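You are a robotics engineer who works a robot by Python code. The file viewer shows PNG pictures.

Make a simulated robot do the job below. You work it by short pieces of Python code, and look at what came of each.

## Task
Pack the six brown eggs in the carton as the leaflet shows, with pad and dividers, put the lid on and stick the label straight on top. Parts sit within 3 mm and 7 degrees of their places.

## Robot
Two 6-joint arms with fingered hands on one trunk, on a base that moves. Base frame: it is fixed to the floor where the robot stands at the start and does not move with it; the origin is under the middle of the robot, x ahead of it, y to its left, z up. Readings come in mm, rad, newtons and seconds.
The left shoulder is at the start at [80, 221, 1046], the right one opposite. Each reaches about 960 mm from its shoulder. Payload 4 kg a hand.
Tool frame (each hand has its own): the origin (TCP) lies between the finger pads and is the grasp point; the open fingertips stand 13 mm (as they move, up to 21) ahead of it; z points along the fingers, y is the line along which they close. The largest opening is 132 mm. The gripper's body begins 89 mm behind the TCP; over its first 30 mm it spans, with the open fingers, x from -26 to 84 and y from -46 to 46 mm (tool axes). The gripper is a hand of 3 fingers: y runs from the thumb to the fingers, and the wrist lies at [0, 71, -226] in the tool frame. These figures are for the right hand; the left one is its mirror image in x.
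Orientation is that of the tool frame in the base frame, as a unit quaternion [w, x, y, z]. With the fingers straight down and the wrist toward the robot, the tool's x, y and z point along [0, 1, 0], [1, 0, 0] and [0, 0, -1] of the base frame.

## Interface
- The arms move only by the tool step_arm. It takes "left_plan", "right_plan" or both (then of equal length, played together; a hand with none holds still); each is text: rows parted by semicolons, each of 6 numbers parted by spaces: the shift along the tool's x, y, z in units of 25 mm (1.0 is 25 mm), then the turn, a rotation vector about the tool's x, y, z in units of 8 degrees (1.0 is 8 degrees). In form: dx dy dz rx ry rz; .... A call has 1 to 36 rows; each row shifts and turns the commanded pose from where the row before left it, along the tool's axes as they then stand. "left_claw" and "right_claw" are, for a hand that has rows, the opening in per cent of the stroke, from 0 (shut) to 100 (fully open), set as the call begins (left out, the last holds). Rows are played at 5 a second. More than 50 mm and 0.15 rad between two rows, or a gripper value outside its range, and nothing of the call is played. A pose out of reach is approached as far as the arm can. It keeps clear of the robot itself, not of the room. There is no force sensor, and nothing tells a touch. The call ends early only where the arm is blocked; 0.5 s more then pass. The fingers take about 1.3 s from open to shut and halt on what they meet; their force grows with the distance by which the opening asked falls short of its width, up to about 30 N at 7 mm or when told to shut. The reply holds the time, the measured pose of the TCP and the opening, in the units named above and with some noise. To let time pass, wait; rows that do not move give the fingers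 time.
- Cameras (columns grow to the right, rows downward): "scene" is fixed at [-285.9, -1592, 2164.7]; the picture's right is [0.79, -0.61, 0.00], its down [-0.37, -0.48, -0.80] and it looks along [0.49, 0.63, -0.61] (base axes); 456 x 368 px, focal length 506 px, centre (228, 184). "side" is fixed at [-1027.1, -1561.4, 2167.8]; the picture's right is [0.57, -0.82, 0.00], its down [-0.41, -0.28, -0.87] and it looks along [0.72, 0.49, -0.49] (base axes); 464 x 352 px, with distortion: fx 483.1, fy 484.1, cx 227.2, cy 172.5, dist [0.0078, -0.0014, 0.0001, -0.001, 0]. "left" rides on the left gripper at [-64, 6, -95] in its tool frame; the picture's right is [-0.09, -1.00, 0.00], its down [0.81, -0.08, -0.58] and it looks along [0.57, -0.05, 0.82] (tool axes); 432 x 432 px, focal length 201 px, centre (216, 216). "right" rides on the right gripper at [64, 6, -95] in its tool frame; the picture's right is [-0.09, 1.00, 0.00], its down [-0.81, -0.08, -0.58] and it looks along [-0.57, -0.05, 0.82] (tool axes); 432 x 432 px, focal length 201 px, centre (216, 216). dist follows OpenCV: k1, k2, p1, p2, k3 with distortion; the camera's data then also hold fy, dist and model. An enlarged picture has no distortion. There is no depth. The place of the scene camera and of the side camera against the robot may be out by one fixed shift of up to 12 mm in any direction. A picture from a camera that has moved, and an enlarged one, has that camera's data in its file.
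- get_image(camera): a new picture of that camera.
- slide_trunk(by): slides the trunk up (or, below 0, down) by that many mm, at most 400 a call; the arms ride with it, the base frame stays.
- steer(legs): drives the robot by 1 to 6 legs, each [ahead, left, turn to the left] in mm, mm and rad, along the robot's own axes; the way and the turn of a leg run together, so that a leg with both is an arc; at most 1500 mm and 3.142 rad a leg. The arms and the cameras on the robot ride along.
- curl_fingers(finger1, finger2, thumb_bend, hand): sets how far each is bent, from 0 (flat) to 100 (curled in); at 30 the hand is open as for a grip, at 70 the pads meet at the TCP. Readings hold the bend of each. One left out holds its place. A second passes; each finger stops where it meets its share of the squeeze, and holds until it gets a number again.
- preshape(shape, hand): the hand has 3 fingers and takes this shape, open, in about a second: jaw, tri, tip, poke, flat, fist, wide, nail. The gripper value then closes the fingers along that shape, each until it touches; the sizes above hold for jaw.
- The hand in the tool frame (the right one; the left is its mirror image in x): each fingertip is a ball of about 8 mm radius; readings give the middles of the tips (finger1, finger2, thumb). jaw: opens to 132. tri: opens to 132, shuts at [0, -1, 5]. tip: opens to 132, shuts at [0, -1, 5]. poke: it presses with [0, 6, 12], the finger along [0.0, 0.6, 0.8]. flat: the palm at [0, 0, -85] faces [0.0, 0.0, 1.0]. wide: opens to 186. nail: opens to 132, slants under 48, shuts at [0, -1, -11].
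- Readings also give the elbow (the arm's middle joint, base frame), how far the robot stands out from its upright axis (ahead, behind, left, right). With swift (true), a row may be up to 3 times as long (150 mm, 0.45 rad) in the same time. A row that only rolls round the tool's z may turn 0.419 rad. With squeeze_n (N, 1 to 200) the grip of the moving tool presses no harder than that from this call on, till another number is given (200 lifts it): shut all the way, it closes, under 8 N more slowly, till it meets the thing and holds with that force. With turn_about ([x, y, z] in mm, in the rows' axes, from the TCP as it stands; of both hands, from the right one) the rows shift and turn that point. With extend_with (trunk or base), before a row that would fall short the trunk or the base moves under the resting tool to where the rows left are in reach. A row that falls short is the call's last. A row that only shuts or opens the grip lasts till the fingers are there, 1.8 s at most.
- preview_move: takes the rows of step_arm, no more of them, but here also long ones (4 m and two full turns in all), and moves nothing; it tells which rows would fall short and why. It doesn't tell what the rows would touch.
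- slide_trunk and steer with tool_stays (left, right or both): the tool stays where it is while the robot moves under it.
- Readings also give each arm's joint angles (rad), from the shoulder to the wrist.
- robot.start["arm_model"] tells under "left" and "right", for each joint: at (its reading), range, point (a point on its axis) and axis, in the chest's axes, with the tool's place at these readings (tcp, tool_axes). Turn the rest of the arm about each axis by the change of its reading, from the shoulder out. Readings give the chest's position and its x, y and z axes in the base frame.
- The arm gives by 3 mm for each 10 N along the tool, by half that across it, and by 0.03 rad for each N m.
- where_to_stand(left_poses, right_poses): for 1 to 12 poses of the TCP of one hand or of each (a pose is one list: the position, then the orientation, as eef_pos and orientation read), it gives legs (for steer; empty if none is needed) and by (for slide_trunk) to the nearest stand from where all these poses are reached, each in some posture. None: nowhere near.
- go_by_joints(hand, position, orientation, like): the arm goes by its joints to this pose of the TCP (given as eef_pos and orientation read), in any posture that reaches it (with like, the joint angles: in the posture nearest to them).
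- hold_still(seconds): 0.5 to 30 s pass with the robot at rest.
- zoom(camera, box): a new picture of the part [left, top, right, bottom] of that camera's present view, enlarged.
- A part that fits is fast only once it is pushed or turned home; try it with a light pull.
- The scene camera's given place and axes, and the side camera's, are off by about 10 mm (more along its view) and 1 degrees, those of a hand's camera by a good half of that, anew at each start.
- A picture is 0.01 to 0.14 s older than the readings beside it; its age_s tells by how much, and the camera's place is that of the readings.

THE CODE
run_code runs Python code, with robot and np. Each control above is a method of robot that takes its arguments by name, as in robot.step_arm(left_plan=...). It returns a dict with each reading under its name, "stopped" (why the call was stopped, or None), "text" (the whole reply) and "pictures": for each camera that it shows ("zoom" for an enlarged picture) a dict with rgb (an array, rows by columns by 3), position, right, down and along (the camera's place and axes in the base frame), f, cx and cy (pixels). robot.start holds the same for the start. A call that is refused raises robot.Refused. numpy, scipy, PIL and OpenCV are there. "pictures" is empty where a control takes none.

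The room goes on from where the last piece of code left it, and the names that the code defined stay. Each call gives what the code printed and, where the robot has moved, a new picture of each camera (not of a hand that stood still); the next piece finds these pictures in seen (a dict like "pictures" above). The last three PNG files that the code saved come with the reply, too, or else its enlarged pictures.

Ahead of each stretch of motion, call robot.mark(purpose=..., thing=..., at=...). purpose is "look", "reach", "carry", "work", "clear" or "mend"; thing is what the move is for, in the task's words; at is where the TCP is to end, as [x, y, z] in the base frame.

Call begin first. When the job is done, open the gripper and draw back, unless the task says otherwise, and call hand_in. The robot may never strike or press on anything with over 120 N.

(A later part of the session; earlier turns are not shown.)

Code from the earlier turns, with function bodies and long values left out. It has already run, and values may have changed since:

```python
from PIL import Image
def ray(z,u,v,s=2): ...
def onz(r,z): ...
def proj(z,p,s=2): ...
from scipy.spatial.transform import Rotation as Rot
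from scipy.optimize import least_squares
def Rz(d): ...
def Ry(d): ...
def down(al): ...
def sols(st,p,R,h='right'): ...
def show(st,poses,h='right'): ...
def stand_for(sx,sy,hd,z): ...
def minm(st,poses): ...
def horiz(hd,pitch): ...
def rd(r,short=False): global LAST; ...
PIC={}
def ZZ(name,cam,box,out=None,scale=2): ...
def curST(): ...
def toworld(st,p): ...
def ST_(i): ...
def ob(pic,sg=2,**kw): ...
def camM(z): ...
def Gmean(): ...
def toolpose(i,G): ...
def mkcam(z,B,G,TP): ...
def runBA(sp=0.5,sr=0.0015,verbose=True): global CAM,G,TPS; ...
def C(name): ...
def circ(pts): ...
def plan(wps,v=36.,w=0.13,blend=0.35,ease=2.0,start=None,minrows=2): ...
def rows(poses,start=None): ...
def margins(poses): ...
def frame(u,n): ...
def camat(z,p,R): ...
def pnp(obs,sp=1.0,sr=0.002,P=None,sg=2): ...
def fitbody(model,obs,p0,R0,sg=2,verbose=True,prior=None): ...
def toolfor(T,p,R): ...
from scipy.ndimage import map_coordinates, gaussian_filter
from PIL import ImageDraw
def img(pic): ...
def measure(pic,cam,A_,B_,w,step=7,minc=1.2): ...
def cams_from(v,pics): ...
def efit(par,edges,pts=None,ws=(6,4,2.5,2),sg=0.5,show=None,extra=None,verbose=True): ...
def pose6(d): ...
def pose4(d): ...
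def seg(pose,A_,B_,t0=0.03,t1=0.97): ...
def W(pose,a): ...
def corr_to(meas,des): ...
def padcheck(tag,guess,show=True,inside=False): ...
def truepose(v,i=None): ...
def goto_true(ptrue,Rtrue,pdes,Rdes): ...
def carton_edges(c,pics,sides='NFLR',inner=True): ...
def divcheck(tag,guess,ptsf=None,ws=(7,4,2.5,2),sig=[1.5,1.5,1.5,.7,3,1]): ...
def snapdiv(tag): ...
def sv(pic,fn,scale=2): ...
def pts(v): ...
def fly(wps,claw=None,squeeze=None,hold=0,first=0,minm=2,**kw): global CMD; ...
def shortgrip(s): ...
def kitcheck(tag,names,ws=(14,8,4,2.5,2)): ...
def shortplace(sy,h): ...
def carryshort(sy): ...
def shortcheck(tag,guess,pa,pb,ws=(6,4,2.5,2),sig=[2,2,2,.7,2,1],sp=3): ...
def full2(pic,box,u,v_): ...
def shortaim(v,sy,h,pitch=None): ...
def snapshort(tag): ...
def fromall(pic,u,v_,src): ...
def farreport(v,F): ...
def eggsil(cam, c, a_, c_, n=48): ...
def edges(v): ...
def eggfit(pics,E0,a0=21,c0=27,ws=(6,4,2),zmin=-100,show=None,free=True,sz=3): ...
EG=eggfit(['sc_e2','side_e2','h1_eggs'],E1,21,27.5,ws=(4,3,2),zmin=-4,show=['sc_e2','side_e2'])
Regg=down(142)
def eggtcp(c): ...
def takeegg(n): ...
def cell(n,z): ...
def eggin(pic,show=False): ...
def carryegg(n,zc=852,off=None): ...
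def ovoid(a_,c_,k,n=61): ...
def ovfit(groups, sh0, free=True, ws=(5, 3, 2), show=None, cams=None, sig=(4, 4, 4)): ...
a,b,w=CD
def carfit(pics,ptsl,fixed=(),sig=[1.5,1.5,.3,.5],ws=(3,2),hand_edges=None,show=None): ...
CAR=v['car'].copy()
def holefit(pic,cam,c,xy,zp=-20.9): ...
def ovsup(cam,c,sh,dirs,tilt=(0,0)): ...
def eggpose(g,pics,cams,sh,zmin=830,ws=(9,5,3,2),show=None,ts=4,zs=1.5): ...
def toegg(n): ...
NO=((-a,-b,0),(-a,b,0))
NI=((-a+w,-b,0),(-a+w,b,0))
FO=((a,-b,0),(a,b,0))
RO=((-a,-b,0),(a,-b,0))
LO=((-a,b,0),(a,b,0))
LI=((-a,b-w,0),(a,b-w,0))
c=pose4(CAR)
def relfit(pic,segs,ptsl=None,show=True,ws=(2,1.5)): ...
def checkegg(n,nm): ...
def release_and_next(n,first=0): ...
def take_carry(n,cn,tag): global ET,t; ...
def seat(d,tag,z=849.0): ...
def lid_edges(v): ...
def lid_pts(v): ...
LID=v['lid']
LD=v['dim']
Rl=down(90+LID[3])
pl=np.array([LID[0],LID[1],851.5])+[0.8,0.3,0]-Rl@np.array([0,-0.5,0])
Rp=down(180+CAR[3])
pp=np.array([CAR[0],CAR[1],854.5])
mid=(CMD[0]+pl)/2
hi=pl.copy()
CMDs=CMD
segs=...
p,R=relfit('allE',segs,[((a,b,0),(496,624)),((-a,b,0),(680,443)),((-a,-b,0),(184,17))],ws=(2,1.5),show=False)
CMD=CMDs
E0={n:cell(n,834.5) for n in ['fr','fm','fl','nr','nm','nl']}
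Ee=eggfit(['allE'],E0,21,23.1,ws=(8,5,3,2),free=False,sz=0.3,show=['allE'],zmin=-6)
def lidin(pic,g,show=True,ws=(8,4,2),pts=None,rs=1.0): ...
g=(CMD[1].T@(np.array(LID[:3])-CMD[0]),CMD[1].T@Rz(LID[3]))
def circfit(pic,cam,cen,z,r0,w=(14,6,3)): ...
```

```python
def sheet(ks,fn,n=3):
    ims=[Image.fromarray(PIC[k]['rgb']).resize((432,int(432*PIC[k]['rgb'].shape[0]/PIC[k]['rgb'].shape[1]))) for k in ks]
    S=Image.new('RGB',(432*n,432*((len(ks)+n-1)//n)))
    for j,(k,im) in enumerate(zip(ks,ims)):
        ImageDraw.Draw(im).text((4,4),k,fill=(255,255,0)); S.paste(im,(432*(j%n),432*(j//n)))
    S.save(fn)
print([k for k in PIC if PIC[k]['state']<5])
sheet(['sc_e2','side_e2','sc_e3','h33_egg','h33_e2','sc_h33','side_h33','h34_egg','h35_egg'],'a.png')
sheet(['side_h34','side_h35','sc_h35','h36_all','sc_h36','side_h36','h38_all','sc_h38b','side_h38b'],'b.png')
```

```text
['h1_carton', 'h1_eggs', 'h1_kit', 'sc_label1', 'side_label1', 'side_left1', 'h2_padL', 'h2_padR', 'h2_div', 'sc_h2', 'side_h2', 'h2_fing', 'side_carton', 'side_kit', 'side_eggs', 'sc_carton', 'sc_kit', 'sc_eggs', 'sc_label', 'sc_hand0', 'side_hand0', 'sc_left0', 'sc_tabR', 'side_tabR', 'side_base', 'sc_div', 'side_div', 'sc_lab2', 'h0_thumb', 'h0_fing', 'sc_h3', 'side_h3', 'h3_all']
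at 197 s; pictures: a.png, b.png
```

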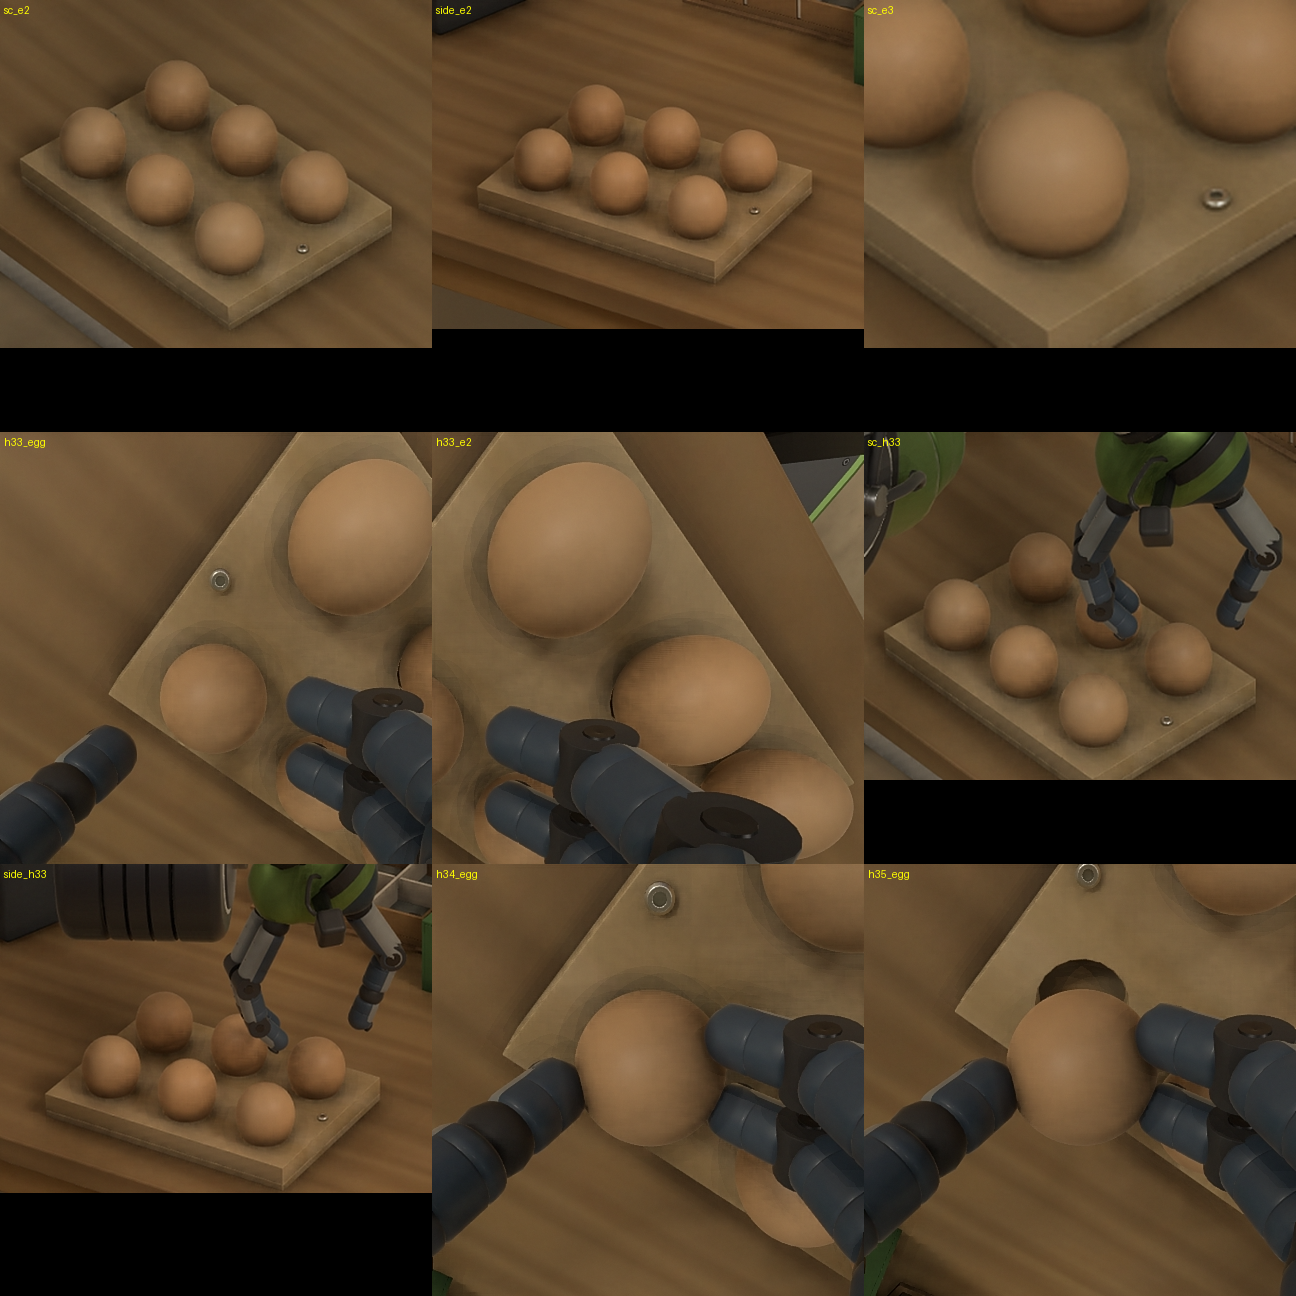

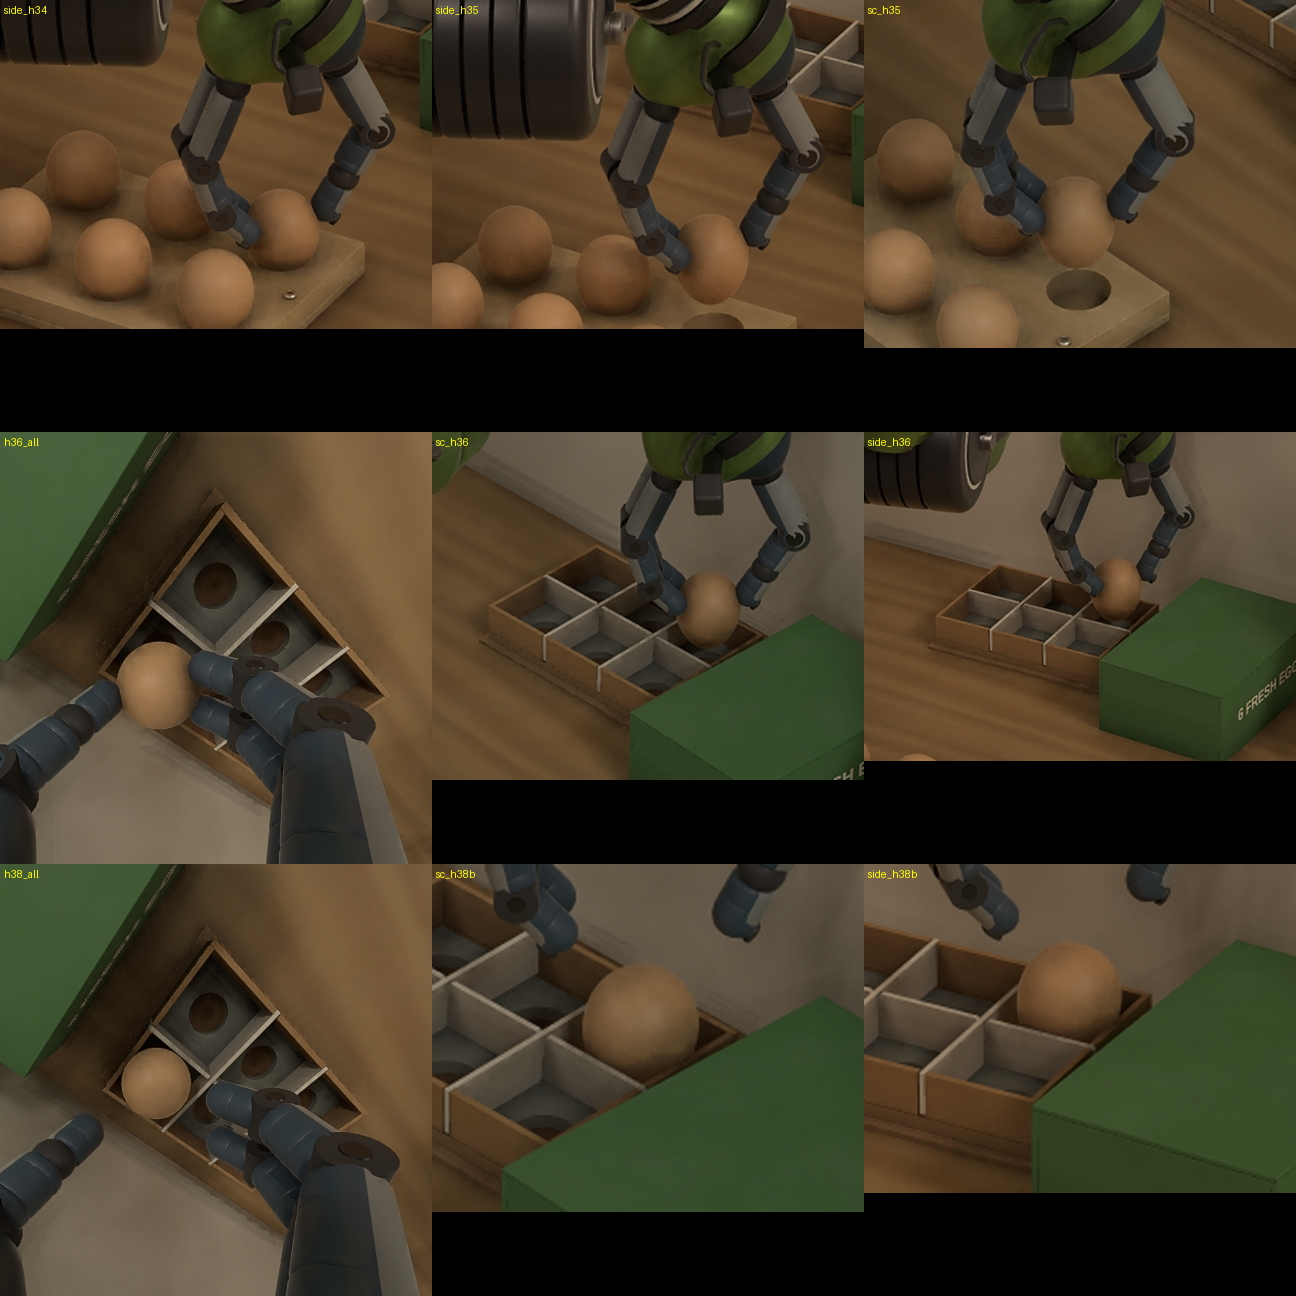

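```python
def sil(cam,cen,sh,tilt,n=72):
    """true contour generator of the ovoid: returns 3D points, ordered"""
    a_,c_,k=sh; Rt=Rot.from_rotvec(np.radians([-tilt[1],tilt[0],0])).as_matrix()
    o=Rt.T@(cam['position']-cen)
    # dense support search in view-perpendicular directions
    d=-o/np.linalg.norm(o); e1=np.cross(d,[0.01,0.02,1]); e1/=np.linalg.norm(e1); e2=np.cross(d,e1)
    th=np.linspace(0,2*np.pi,n,endpoint=False); m=np.cos(th)[:,None]*e1+np.sin(th)[:,None]*e2
    ph=np.linspace(-np.pi/2,np.pi/2,361); s=np.sin(ph); rr=a_*np.cos(ph)*(1+k*s); zz=c_*s
    beta=np.full(n,a_/np.linalg.norm(o))
    for it in range(3):
        nn=m*np.cos(beta)[:,None]-d*np.sin(beta)[:,None]; nr=np.linalg.norm(nn[:,:2],axis=1)
        H=nr[:,None]*rr+nn[:,2:3]*zz; j=np.clip(H.argmax(1),1,359); ii=np.arange(n)
        y0,y1,y2=H[ii,j-1],H[ii,j],H[ii,j+1]; dj=0.5*(y0-y2)/(y0-2*y1+y2); p_=ph[j]+dj*(ph[1]-ph[0])
        h=nr*a_*np.cos(p_)*(1+k*np.sin(p_))+nn[:,2]*c_*np.sin(p_); beta=np.arcsin(h/np.linalg.norm(o))
    r_=a_*np.cos(p_)*(1+k*np.sin(p_)); P=np.c_[nn[:,:2]/nr[:,None]*r_[:,None],c_*np.sin(p_)]
    return P@Rt.T+cen
def raydist(O,D,cen,sh,tilt):
    """signed distance (mm) of rays from the ovoid's surface (approx)"""
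    a_,c_,k=sh; Rt=Rot.from_rotvec(np.radians([-tilt[1],tilt[0],0])).as_matrix()
    o=(O-cen)@Rt; d=D@Rt; t0=-(o*d).sum(1); q=o+t0[:,None]*d; e1=q/np.linalg.norm(q,axis=1)[:,None]; e2=np.cross(d,e1)
    an=np.radians(np.linspace(-24,24,33)); nn=np.cos(an)[None,:,None]*e1[:,None]+np.sin(an)[None,:,None]*e2[:,None]
    ph=np.linspace(-np.pi/2,np.pi/2,721); s=np.sin(ph); rr=a_*np.cos(ph)*(1+k*s); zz=c_*s
    el=np.linspace(-np.pi/2,np.pi/2,361); Hs=(np.cos(el)[:,None]*rr+np.sin(el)[:,None]*zz).max(1)
    g=(nn*q[:,None]).sum(-1)-np.interp(np.arcsin(np.clip(nn[...,2],-1,1)),el,Hs)
    j=np.clip(g.argmax(1),1,31); ii=np.arange(len(g)); y0,y1,y2=g[ii,j-1],g[ii,j],g[ii,j+1]
    return y1-0.125*(y0-y2)**2/np.minimum(y0-2*y1+y2,-1e-6)
def vis_carton(cam,P):
    cc=pose4(CAR); o=cc[1].T@(cam['position']-cc[0]); Q=(P-cc[0])@cc[1]; ok=np.ones(len(P),bool)
    for j,q in enumerate(Q):
        if q[2]>1: continue
        e=q+(o-q)*(1.0-q[2])/(o[2]-q[2]); tt=np.linspace(0,1,20)[:,None]; L=q+(e-q)*tt
        hit=(abs(L[:,0])<2.2)|(abs(L[:,0])>46.3)|(abs(abs(L[:,1])-24.2)<2.2)|(abs(L[:,1])>70.6)
        ok[j]=not hit.any()
    return ok
def eggedges(k,cam,cen,sh,tilt,w_,kind,others=()):
    I=img(k); rgb=PIC[k]['rgb'].astype(float); P=sil(cam,cen,sh,tilt); uv=proj(cam,P,1); ok=np.ones(len(P),bool)
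    if kind=='tray': ok&=P[:,2]>822
    if kind=='car': ok&=vis_carton(cam,P)
    D=P-cam['position']; L=np.linalg.norm(D,axis=1); D/=L[:,None]
    for oc in others:
        t_=(oc-cam['position'])@D.T; dist=np.linalg.norm(cam['position']+t_[:,None]*D-oc,axis=1); ok&=~((dist<24)&(t_<L))
    sc=cam['f']/np.linalg.norm(cam['position']-cen); w=max(1.5,w_*sc); out=[]
    for q in np.where(ok)[0]:
        if not(w+4<uv[q][0]<I.shape[1]-w-4 and w+4<uv[q][1]<I.shape[0]-w-4): continue
        t=uv[(q+1)%len(uv)]-uv[q-1]; t/=np.linalg.norm(t); nn=np.array([-t[1],t[0]]); nn*=np.sign(nn@(uv[q]-uv.mean(0)))
        ss=np.arange(-w-1,w+1.01,0.25); gg=uv[q]+ss[:,None,None]*nn+np.array([-1,0,1.])[None,:,None]*t-0.5
        pr=np.stack([map_coordinates(I[...,ch],[gg[...,1],gg[...,0]],order=1).mean(1) for ch in range(3)],1)
        d=np.linalg.norm(pr[4:]-pr[:-4],axis=1); i_=np.argmax(d)
        if d[i_]<2.5 or i_ in (0,len(d)-1): continue
        m=uv[q]+nn*(ss[2:-2][i_]+0.25*0.5*(d[i_-1]-d[i_+1])/(d[i_-1]-2*d[i_]+d[i_+1]))
        cols=[rgb[int(p_[1]),int(p_[0])] for p_ in (m+2.5*nn,m-2.5*nn)]
        if any(c_[2]>=c_[0]*0.95 and c_.sum()>45 for c_ in cols): continue
        out.append(m)
    return np.array(out)
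def jointfit(items,sh0,tilts0,ws=(2.5,1.2,0.7),shs=(1,2,.08),ts=10,show=None):
    # items: (pic,centre,kind,tiltname,others)
    cams={it[0]:C(it[0]) for it in items}; tn=list(tilts0); nt=len(tn)
    x=np.r_[sh0,np.concatenate([tilts0[n] for n in tn]),np.concatenate([it[1] for it in items])].astype(float); x0=x.copy(); o=3+2*nt
    from scipy.sparse import lil_matrix
    for w_ in ws:
        M=[]
        for j,it in enumerate(items):
            ti=3+2*tn.index(it[3]); m=eggedges(it[0],cams[it[0]],x[o+3*j:o+3*j+3],x[:3],x[ti:ti+2],w_,it[2],it[4])
            if len(m)>8:
                R_=[ray(cams[it[0]],*u,s=1) for u in m]; M.append((j,ti,np.array([r[0] for r in R_]),np.array([r[1]/np.linalg.norm(r[1]) for r in R_]),0.3*np.linalg.norm(cams[it[0]]['position']-it[1])/cams[it[0]]['f'],m))
        sg=np.r_[shs,np.full(2*nt,ts),np.tile([3,3,3],len(items))]
        def f(x): return np.concatenate([raydist(O,D,x[o+3*j:o+3*j+3],x[:3],x[ti:ti+2])/s_ for j,ti,O,D,s_,m in M]+[(x-x0)/sg])
        nres=sum(len(m[2]) for m in M)+len(x); S=lil_matrix((nres,len(x)),dtype=int); r0=0
        for j,ti,O,D,s_,m in M: n=len(O); S[r0:r0+n,:3]=1; S[r0:r0+n,ti:ti+2]=1; S[r0:r0+n,o+3*j:o+3*j+3]=1; r0+=n
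        for j in range(len(x)): S[r0+j,j]=1
        from scipy.optimize._numdiff import approx_derivative,group_columns
        gr=group_columns(S); st=np.r_[.02,.02,.002,np.full(2*nt,.1),np.full(3*len(items),.02)]
        s=least_squares(f,x,jac=lambda x:approx_derivative(f,x,abs_step=st,sparsity=(S,gr),method='2-point').toarray(),loss='cauchy',x_scale=st*50,max_nfev=15); x=s.x
    sd=np.sqrt(np.diag(np.linalg.inv(s.jac.T@s.jac)))
    print('shape',x[:3].round(3).tolist(),sd[:3].round(3).tolist(),'med',np.median(abs(s.fun[:r0])).round(2),'n',r0)
    for j,n in enumerate(tn): print(' tilt',n,x[3+2*j:5+2*j].round(1).tolist(),'|%.1f|'%np.linalg.norm(x[3+2*j:5+2*j]),sd[3+2*j:5+2*j].round(1).tolist())
    for k,fn in zip(show or [],('a.png','b.png','c.png')):
        im=Image.fromarray(PIC[k]['rgb']); im=im.resize((im.width*2,im.height*2),Image.LANCZOS); dr=ImageDraw.Draw(im)
        for j,ti,O,D,s_,m in M:
            if items[j][0]==k:
                u=proj(cams[k],sil(cams[k],x[o+3*j:o+3*j+3],x[:3],x[ti:ti+2])); dr.line([tuple(q) for q in u]+[tuple(u[0])],fill=(0,255,255))
                for q in m: dr.ellipse([2*q[0]-1.5,2*q[1]-1.5,2*q[0]+1.5,2*q[1]+1.5],fill=(255,0,0))
        im.save(fn)
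    return x[:3],{n:x[3+2*j:5+2*j] for j,n in enumerate(tn)},x[o:].reshape(-1,3)
dn=np.array([0.4,0.5,-3.5])
items=[]
for k,ns in (('h33_e2',['nr','nm']),('h33_egg',['fr']),('e2h',['fm']),('e4h',['nr']),('sc_e2',['nr','nm','fr','nl']),('side_e2',['nr','nm','fr','nl','fl']),('h1_eggs',['nr','nm','fr','nl','fl','fm'])):
    for n in ns: items.append((k,EG[n]+dn,'tray','tray',[EG[m] for m in EG if m!=n]))
for k in ('side_h35','sc_h35','h35_egg','sc_h36','side_h36','h36_egg'):
    i=PIC[k]['state']; p_,R_=TPS[i] if i in TPS else toolpose(i,G)
    items.append((k,p_+R_@np.array([-1.4,1.4,15.1])+dn,'free','held',[]))
import time; t0=time.time()
sh,tl,cs=jointfit(items,[20.85,26.5,0.13],{'tray':[-4,-5],'held':[-4,-5]},show=['h33_e2','side_h35','h1_eggs']); print(time.time()-t0)
```

```text
shape [20.692, 27.185, 0.155] [0.032, 0.147, 0.007] med 0.47 n 1520
 tilt tray [-6.1, -6.4] |8.9| [0.4, 0.4]
 tilt held [-4.6, -5.1] |6.9| [0.6, 0.5]
19.50400400161743
at 197 s; pictures: a.png, b.png, c.png
```

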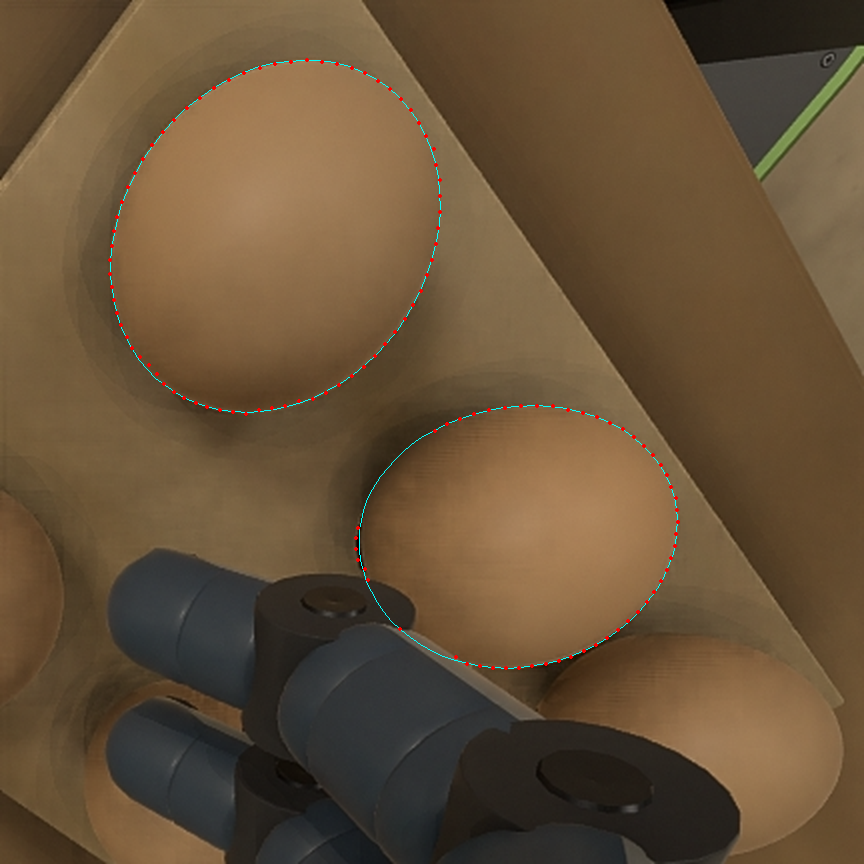

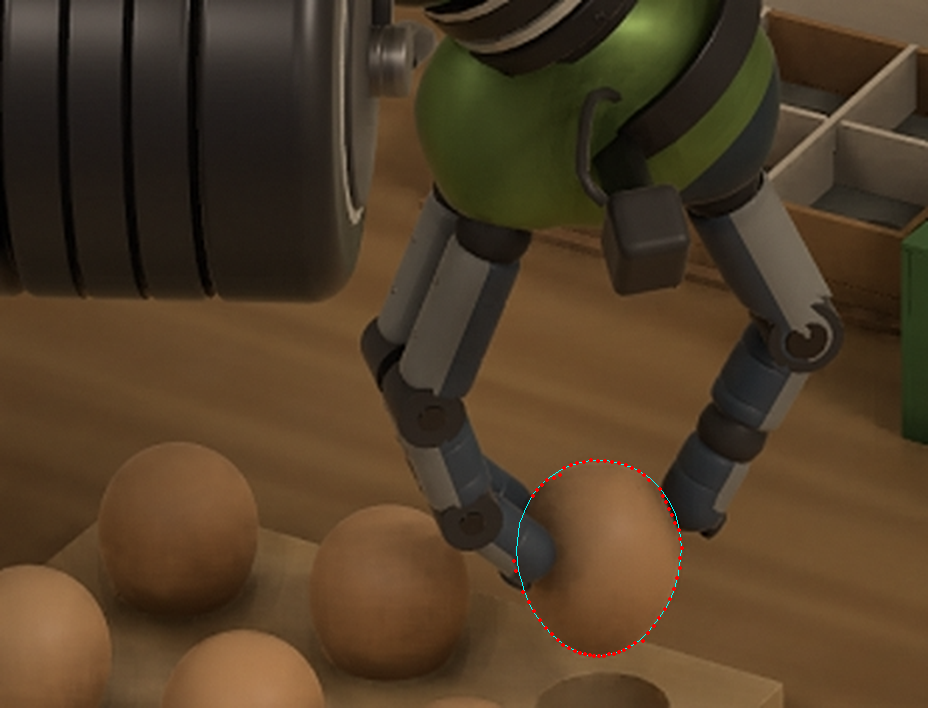

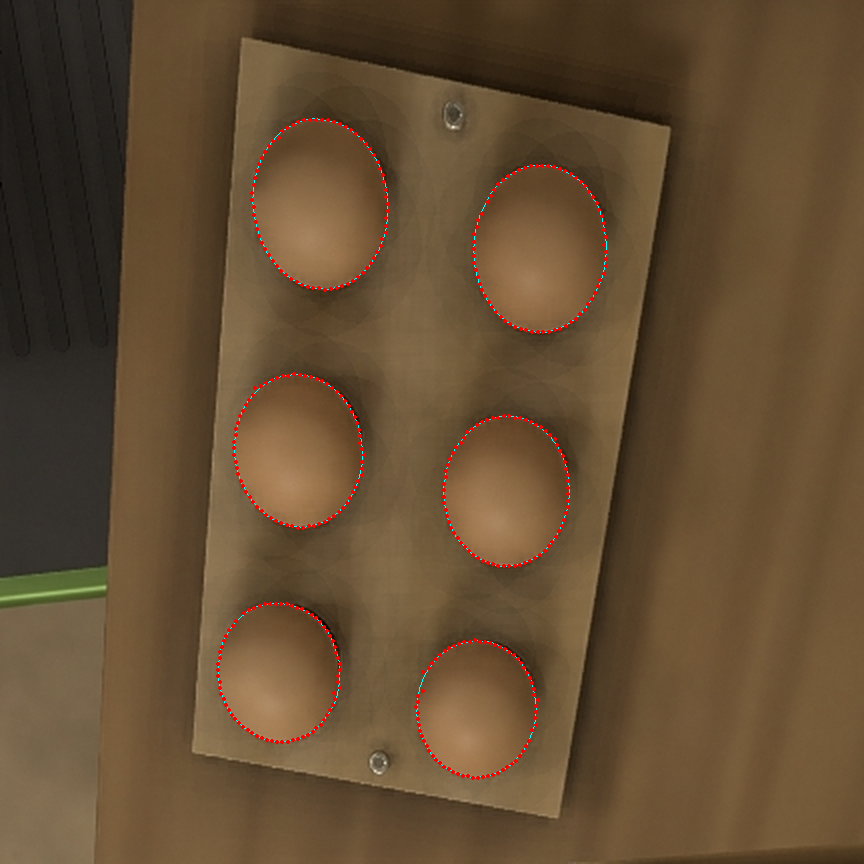

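```python
SH=list(sh)
i5=PIC['e5w']['state']; TPS[i5]=(TPS[i5][0]+[-1,0,-0.7],TPS[i5][1])
i6=PIC['e6w']['state']; TPS[i6]=(TPS[i6][0]+[-1.2,0.2,-1],TPS[i6][1])
EC={n:cell(n,830.3)+c[1]@np.array([-2.2,-2.4,0]) for n in E0}
its=[]
for k,ns in (('allE',['fr','fm','nr','nm','nl','fl']),('e3w',['fr','fm']),('e3y',['fr','fm']),('e5w',['nr','fr']),('e6w',['nm','fm','nr'])):
    for n in ns: its.append((k,EC[n],'car',n,[EC[m]+[-.7,-.7,4] for m in EC if m!=n and (k=='allE' or m in ns)]))
sh2,tl2,cs2=jointfit(its,SH,{n:[-7,-8] for n in EC},shs=(.01,.01,.001),show=['allE','e3y','e6w'])
for it,cc_ in zip(its,cs2): print(it[0],it[3],(c[1].T@(cc_-cell(it[3],830))).round(1))
```

```text
shape [20.693, 27.186, 0.155] [0.01, 0.01, 0.001] med 0.31 n 814
 tilt fr [-7.3, -12.6] |14.6| [0.6, 0.7]
 tilt fm [-9.0, -11.8] |14.8| [0.7, 0.8]
 tilt fl [-6.4, -14.1] |15.5| [2.4, 2.2]
 tilt nr [-6.2, -11.3] |12.9| [0.7, 0.9]
 tilt nm [-5.8, -13.6] |14.8| [1.0, 1.2]
 tilt nl [-6.5, -12.7] |14.3| [3.7, 3.6]
allE fr [-3.5 -1.8  1.8]
allE fm [-3.4 -2.3  1.9]
allE nr [-2.8 -1.9  1.6]
allE nm [-2.8 -2.3  1.6]
allE nl [-3.3 -3.1  2.2]
allE fl [-3.8 -3.1  1.7]
e3w fr [-2.8 -1.2  3.6]
e3w fm [-2.7 -2.3  1.3]
e3y fr [-1.6 -1.4  1. ]
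e3y fm [-1.4 -1.7  1.1]
e5w nr [-2.8 -1.7  0.9]
e5w fr [-3.4 -1.8  1. ]
e6w nm [-2.5 -2.2  1.1]
e6w fm [-2.9 -2.2  1.4]
e6w nr [-2.2 -2.1  0.2]
at 197 s; pictures: a.png, b.png, c.png
```

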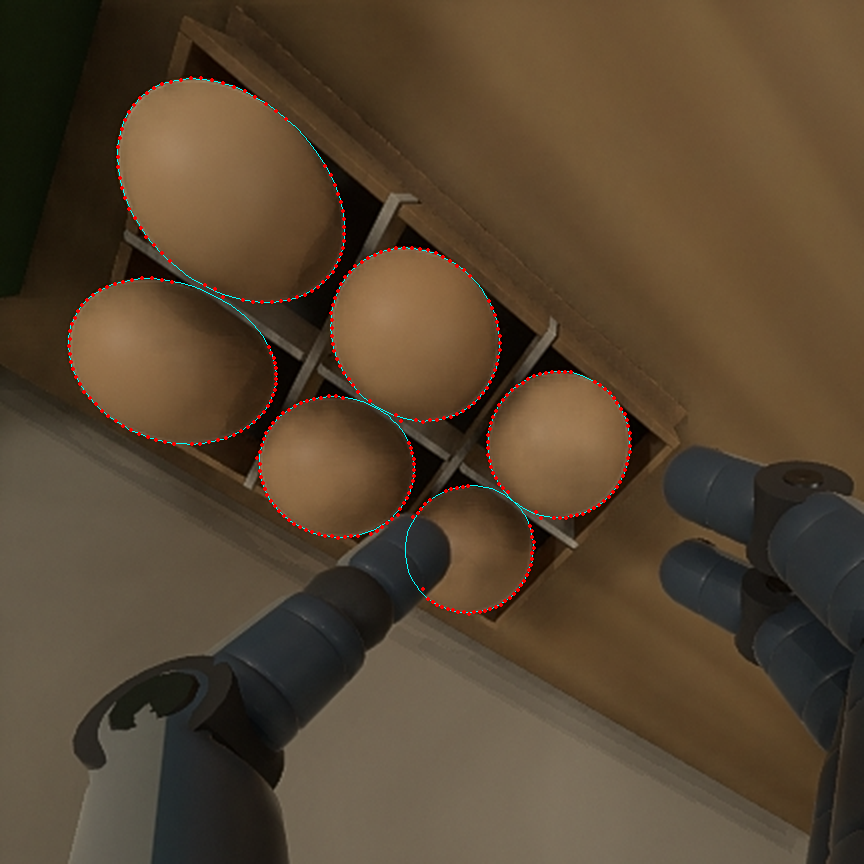

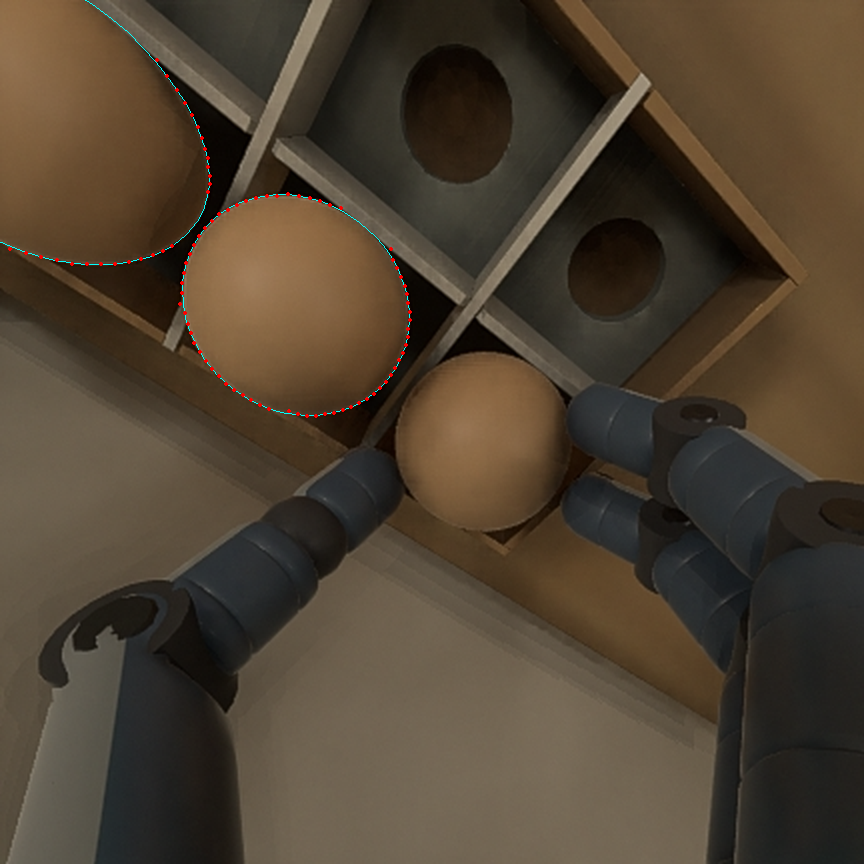

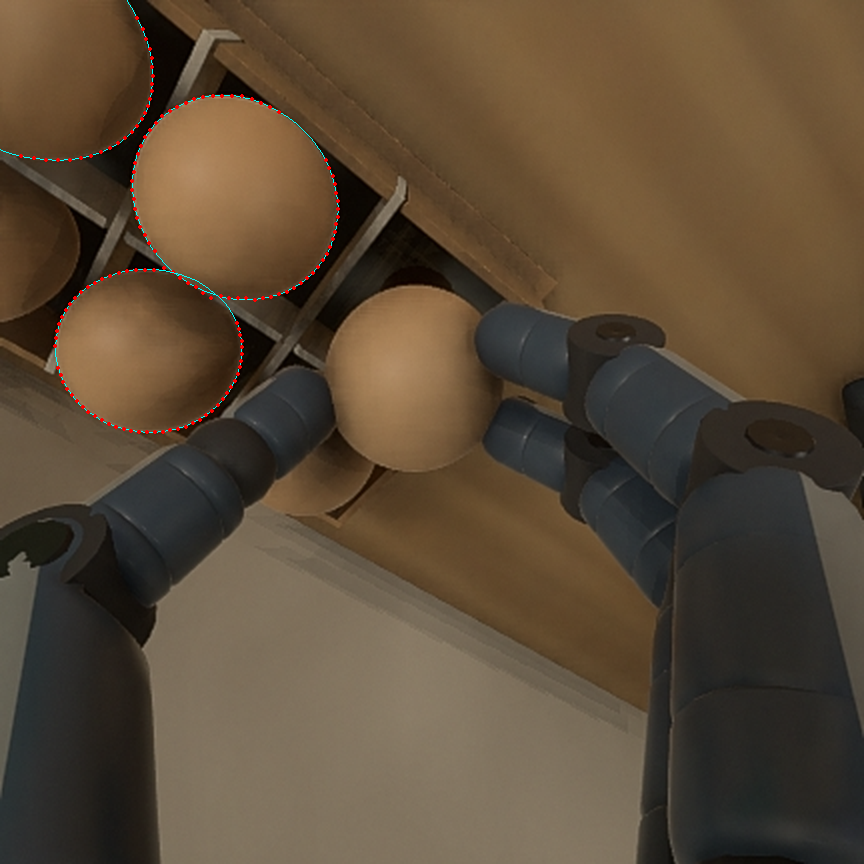

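```python
c=pose4(CAR)
ALM=CAR[3]+135-14.2
TILT={n:np.array([-7.2,-12.4]) for n in E0}          # base frame, deg
UO=np.array([-2.9,-3.3])
UT=np.array([5.8,-0.5,15.6]); OFFC=np.array([1.0,0.2,0])
def tiltrot(tl): return Rot.from_rotvec(np.radians([-tl[1],tl[0],0])).as_matrix()
def mendposes(n,goal=(-3.2,-3.2),tilt=None):
    U=cell(n,834.4)+c[1]@np.r_[UO,0]; t0=TILT[n] if tilt is None else np.array(tilt)
    d=(c[1]@np.r_[goal,0])[:2]-t0
    R0=tiltrot(-d*0.9)@down(ALM); p0=U-R0@UT+OFFC
    M=U-4*tiltrot(t0)[:,2]+OFFC
    def at(f,dz): Q=tiltrot(d*f); return M+Q@(p0-M)+[0,0,dz],Q@R0
    return at,d
for n in ['fr','fm','fl','nl','nm','nr']:
    at,d=mendposes(n); print(n,d.round(1))
    for f in (0,1):
        p,R=at(f,0.4*f); p=p-OFFC; o=[]
        for nm_,tp in (('f1',[12.3,31,5.2]),('th',[0,-32,4]),('f2',[-12.3,74,5]),('f1k',[12.3,44.7,-7.3])):
            q=p+R@np.array(tp); ds={m:np.linalg.norm(q-(cell(m,834.4)+c[1]@np.r_[UO,0])) for m in E0}
            o.append('%s own %.1f oth %.1f z %.1f'%(nm_,ds[n],min(v for m,v in ds.items() if m!=n),q[2]))
        print('  ',' | '.join(o))
    if n in ('fr','nl','fl'): show(curST(),{'a':at(0,26),'b':at(1,0)})
```

```text
fr [4.5 8.8]
   f1 own 33.8 oth 35.9 z 845.8 | th own 34.1 oth 73.8 z 844.6 | f2 own 77.4 oth 37.6 z 852.2 | f1k own 51.1 oth 34.2 z 859.0
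   f1 own 34.1 oth 33.8 z 845.2 | th own 34.1 oth 74.8 z 846.6 | f2 own 77.9 oth 33.4 z 844.7 | f1k own 51.5 oth 33.1 z 857.6
stand (333.5, -109.9, np.float64(20.903410038856673), 1520.3) shoulder [ 485.4 -288.4 1520.6]
a            [  0   8  79 -34 -72 -98] m  43 | [  0   8  79 146  72  82] m  18 [ 573. -255. 1155.]
b            [ -4  15  65 -41 -74 -95] m  41 | [ -4  15  65 139  74  85] m  25 [ 608. -233. 1169.]
fm [4.5 8.8]
   f1 own 33.8 oth 35.9 z 845.8 | th own 34.1 oth 32.2 z 844.6 | f2 own 77.4 oth 37.6 z 852.2 | f1k own 51.1 oth 34.2 z 859.0
   f1 own 34.1 oth 33.8 z 845.2 | th own 34.1 oth 35.3 z 846.6 | f2 own 77.9 oth 35.3 z 844.7 | f1k own 51.5 oth 33.1 z 857.6
fl [4.5 8.8]
   f1 own 33.8 oth 35.9 z 845.8 | th own 34.1 oth 32.2 z 844.6 | f2 own 77.4 oth 77.6 z 852.2 | f1k own 51.1 oth 44.4 z 859.0
   f1 own 34.1 oth 38.1 z 845.2 | th own 34.1 oth 35.3 z 846.6 | f2 own 77.9 oth 79.2 z 844.7 | f1k own 51.5 oth 47.7 z 857.6
stand (333.5, -109.9, np.float64(20.903410038856673), 1520.3) shoulder [ 485.4 -288.4 1520.6]
a            [-12  14  72 -36 -77 -87] m  38 | [-12  14  72 144  77  93] m  20 [ 592. -220. 1166.]
b            [-14  22  55 -41 -79 -85] m  36 | [-14  22  55 139  79  95] m  25 [ 631. -186. 1188.]
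nl [4.5 8.8]
   f1 own 33.8 oth 75.1 z 845.8 | th own 34.1 oth 32.2 z 844.6 | f2 own 77.4 oth 103.2 z 852.2 | f1k own 51.1 oth 89.1 z 859.0
   f1 own 34.1 oth 74.6 z 845.2 | th own 34.1 oth 35.3 z 846.6 | f2 own 77.9 oth 102.7 z 844.7 | f1k own 51.5 oth 87.8 z 857.6
stand (333.5, -109.9, np.float64(20.903410038856673), 1520.3) shoulder [ 485.4 -288.4 1520.6]
a            [-14   7  82 -36 -80 -86] m  35 | [-14   7  82 144  80  94] m  20 [ 552. -241. 1153.]
b            [-17  14  67 -41 -83 -85] m  32 | [-17  14  67 139  83  95] m  25 [ 587. -210. 1166.]
nm [4.5 8.8]
   f1 own 33.8 oth 36.4 z 845.8 | th own 34.1 oth 32.2 z 844.6 | f2 own 77.4 oth 37.6 z 852.2 | f1k own 51.1 oth 42.5 z 859.0
   f1 own 34.1 oth 33.8 z 845.2 | th own 34.1 oth 35.3 z 846.6 | f2 own 77.9 oth 35.3 z 844.7 | f1k own 51.5 oth 38.4 z 857.6
nr [4.5 8.8]
   f1 own 33.8 oth 36.4 z 845.8 | th own 34.1 oth 39.4 z 844.6 | f2 own 77.4 oth 37.6 z 852.2 | f1k own 51.1 oth 42.5 z 859.0
   f1 own 34.1 oth 33.8 z 845.2 | th own 34.1 oth 37.6 z 846.6 | f2 own 77.9 oth 33.4 z 844.7 | f1k own 51.5 oth 38.4 z 857.6
at 197 s; pictures: none, as the robot has not moved
```

```python
def mendposes(n,goal=(-3.2,-3.2),tilt=None,fr=0.8):
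    U=cell(n,834.4)+c[1]@np.r_[UO,0]; t0=TILT[n] if tilt is None else np.array(tilt)
    d=(c[1]@np.r_[goal,0])[:2]-t0
    R0=tiltrot(-d*fr)@down(ALM); p0=U-R0@UT+OFFC
    M=U-4*tiltrot(t0)[:,2]+OFFC
    def at(f,dz): Q=tiltrot(d*f); return M+Q@(p0-M)+[0,0,dz],Q@R0
    return at,d
at,d=mendposes('fr')
robot.mark(purpose='mend',thing='brown egg',at=[round(float(x),1) for x in at(0,0)[0]])
p1,R1=at(0,30); mid=CMD[0]*0.7+p1*0.3; mid[2]=888
r=fly([(CMD[0]+[0,4,10],CMD[1],12),(p1+[0,0,5],R1),(p1,R1,10)])
r=rd(robot.curl_fingers(finger1=56,thumb_bend=55.5,finger2=30,hand='right'))
z=ZZ('m1h','right',[100,60,380,340],'a.png'); z=ZZ('m1s','scene',[200,125,260,175],'b.png')
```

```text
t 199.7 stopped None p [949.9, -155.8, 880.6] alpha 128.6 z [0.06, 0.12, -0.991] w 121.0
 q [-1.0, 9.0, 0.0, 80.0, -35.0, -74.0, -99.0] tips [[12.2, 68.5, 4.9], [-12.2, 68.5, 5.7], [-0.4, -70.7, 4.3]] bend [33.0, 34.0, 34.0] chest [333.6, -109.6, 1520.3] base [330.9, -111.8, 0.363]
 err [-0.5  1.6 -0. ] [-0.14, 0.15, -0.06] rows 9 margin (22, 4)
t 201.0 stopped None p [950.2, -155.8, 880.6] alpha 128.4 z [0.06, 0.118, -0.991] w 80.3
 q [-1.0, 9.0, 0.0, 80.0, -35.0, -74.0, -98.0] tips [[12.3, 48.7, 8.9], [-12.5, 72.7, 5.0], [0.5, -45.2, 7.4]] bend [44.0, 30.0, 40.0] chest [333.6, -109.6, 1520.3] base [330.9, -111.8, 0.363]
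at 201 s; pictures: scene, right, side, a.png, b.png
```

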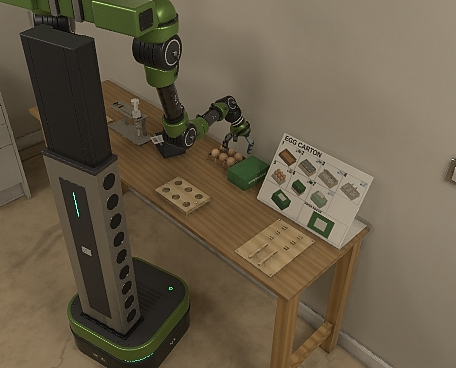

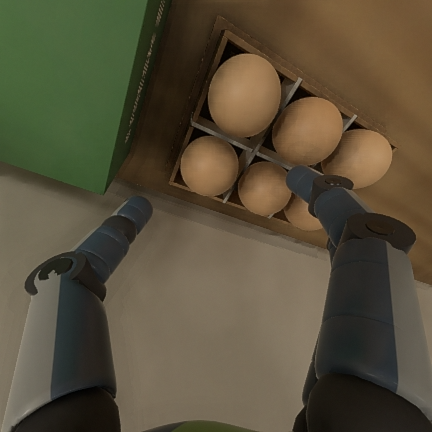

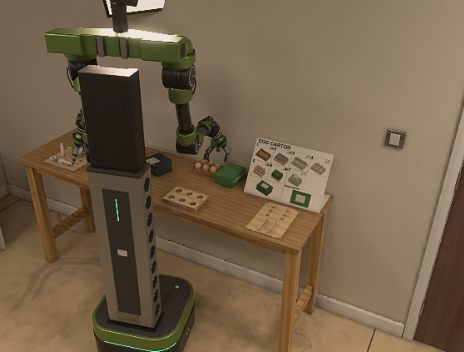

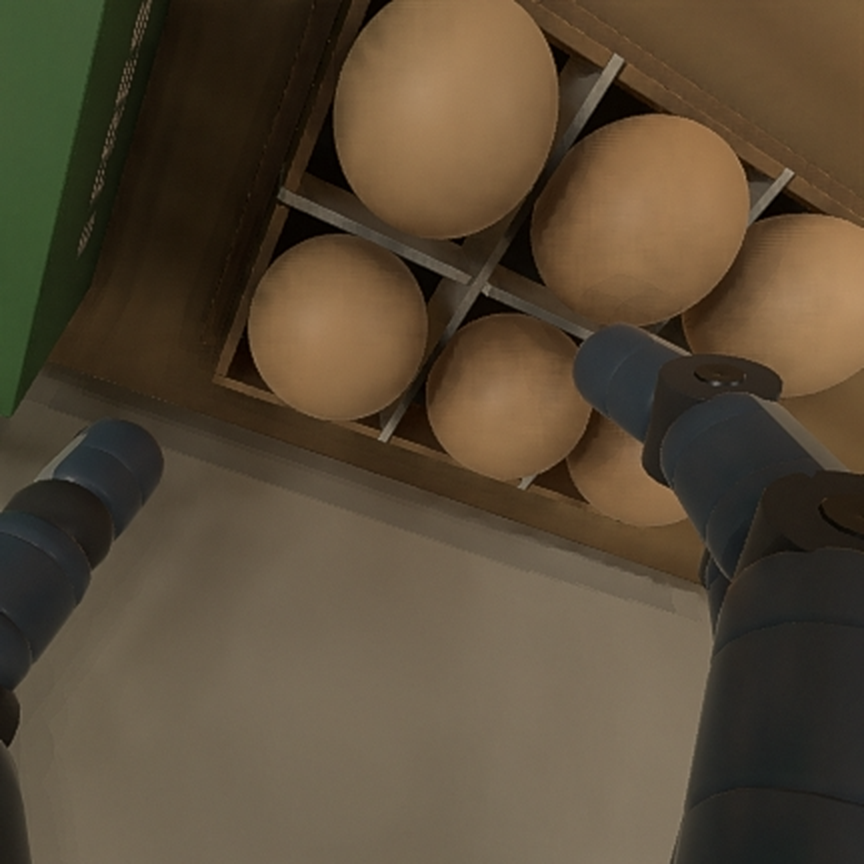

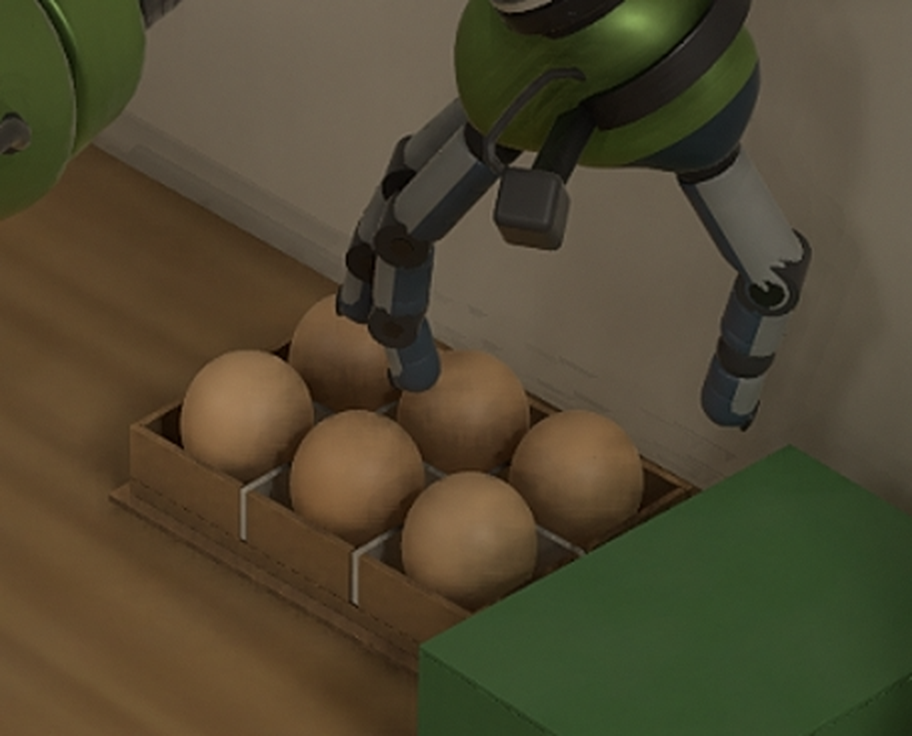

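```python
print(r['text'][:1500])
g_=robot.get_image(camera='right'); print({k:v for k,v in g_.items() if k in ('time_s','right_fingertips','right_bend','right_gripper_width')})
z=ZZ('m1h','right',[100,60,380,340],'a.png')
```

```text
time_s: 201.0
left_eef_pos: [442.1, 390.2, 974.6]
left_orientation: [-0.049, 0.548, 0.799, 0.242]
left_gripper_width: 132.0
left_shape: jaw
left_bend: [30.0, 30.0, 30.0]
left_fingertips: [[-12.4, 74.5, 5.1], [11.9, 74.7, 5.0], [-0.6, -74.3, 4.1]]
left_joint angles: [0.578, -0.403, 0.0, 2.192, -0.487, -1.89, -0.585]
left_elbow: [263.2, 32.7, 1158.6]
right_eef_pos: [950.2, -155.8, 880.6]
right_orientation: [0.048, -0.327, 0.943, 0.046]
right_gripper_width: 80.3
right_shape: fingers
right_bend: [44.0, 30.0, 40.0]
right_fingertips: [[12.3, 48.7, 8.9], [-12.5, 72.7, 5.0], [0.5, -45.2, 7.4]]
right_joint angles: [-0.01, 0.154, 0.0, 1.393, -0.604, -1.283, -1.719]
right_elbow: [570.8, -252.5, 1155.5]
trunk travel left (down, up): [-773.0, 67.0]
robot x, y, heading: [330.9, -111.8, 0.363]
stands out: [589.0, 290.0, 448.0, 338.0]
chest position: [333.6, -109.6, 1520.3]
chest axes: [[0.9342, 0.3568, -0.0014], [-0.3568, 0.9342, 0.0], [0.0013, 0.0006, 1.0]]
{}
at 201 s; pictures: a.png
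```

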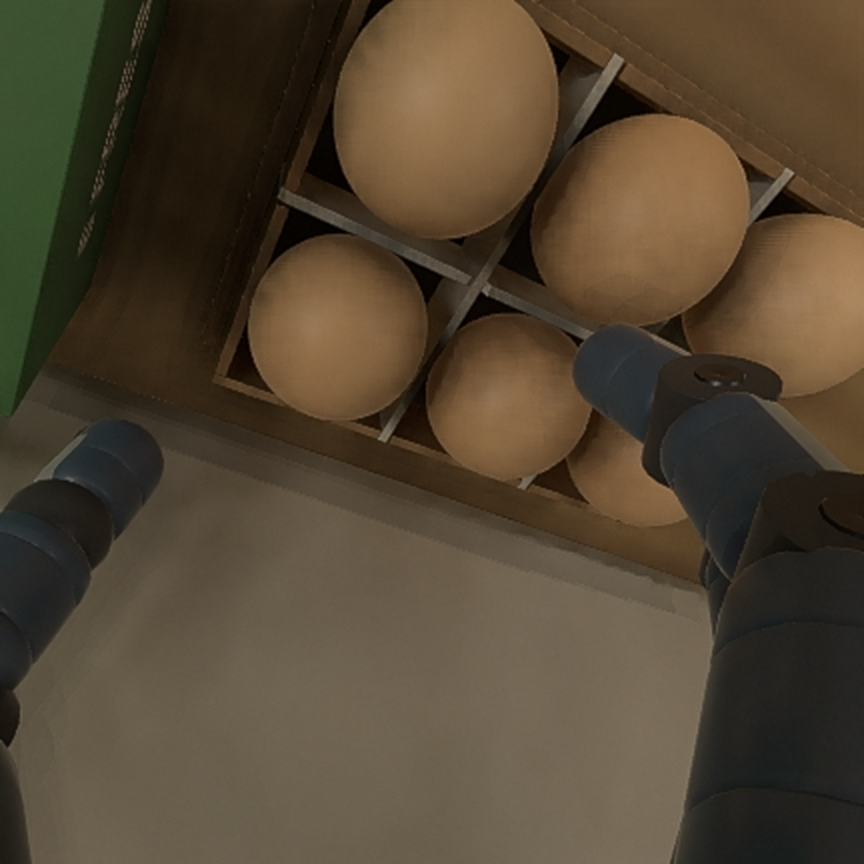

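```python
r=rd(robot.curl_fingers(finger1=56,thumb_bend=55.5,hand='right'))
z=ZZ('m1h','right',[100,60,380,340],'a.png')
```

```text
t 202.5 stopped None p [950.2, -155.8, 880.6] alpha 128.4 z [0.06, 0.118, -0.991] w 58.0
 q [-1.0, 9.0, 0.0, 80.0, -35.0, -74.0, -98.0] tips [[12.1, 38.1, 7.3], [-11.5, 74.0, 5.1], [0.5, -34.1, 3.8]] bend [52.0, 30.0, 55.0] chest [333.6, -109.6, 1520.3] base [330.9, -111.8, 0.363]
at 202 s; pictures: scene, right, side, a.png
```

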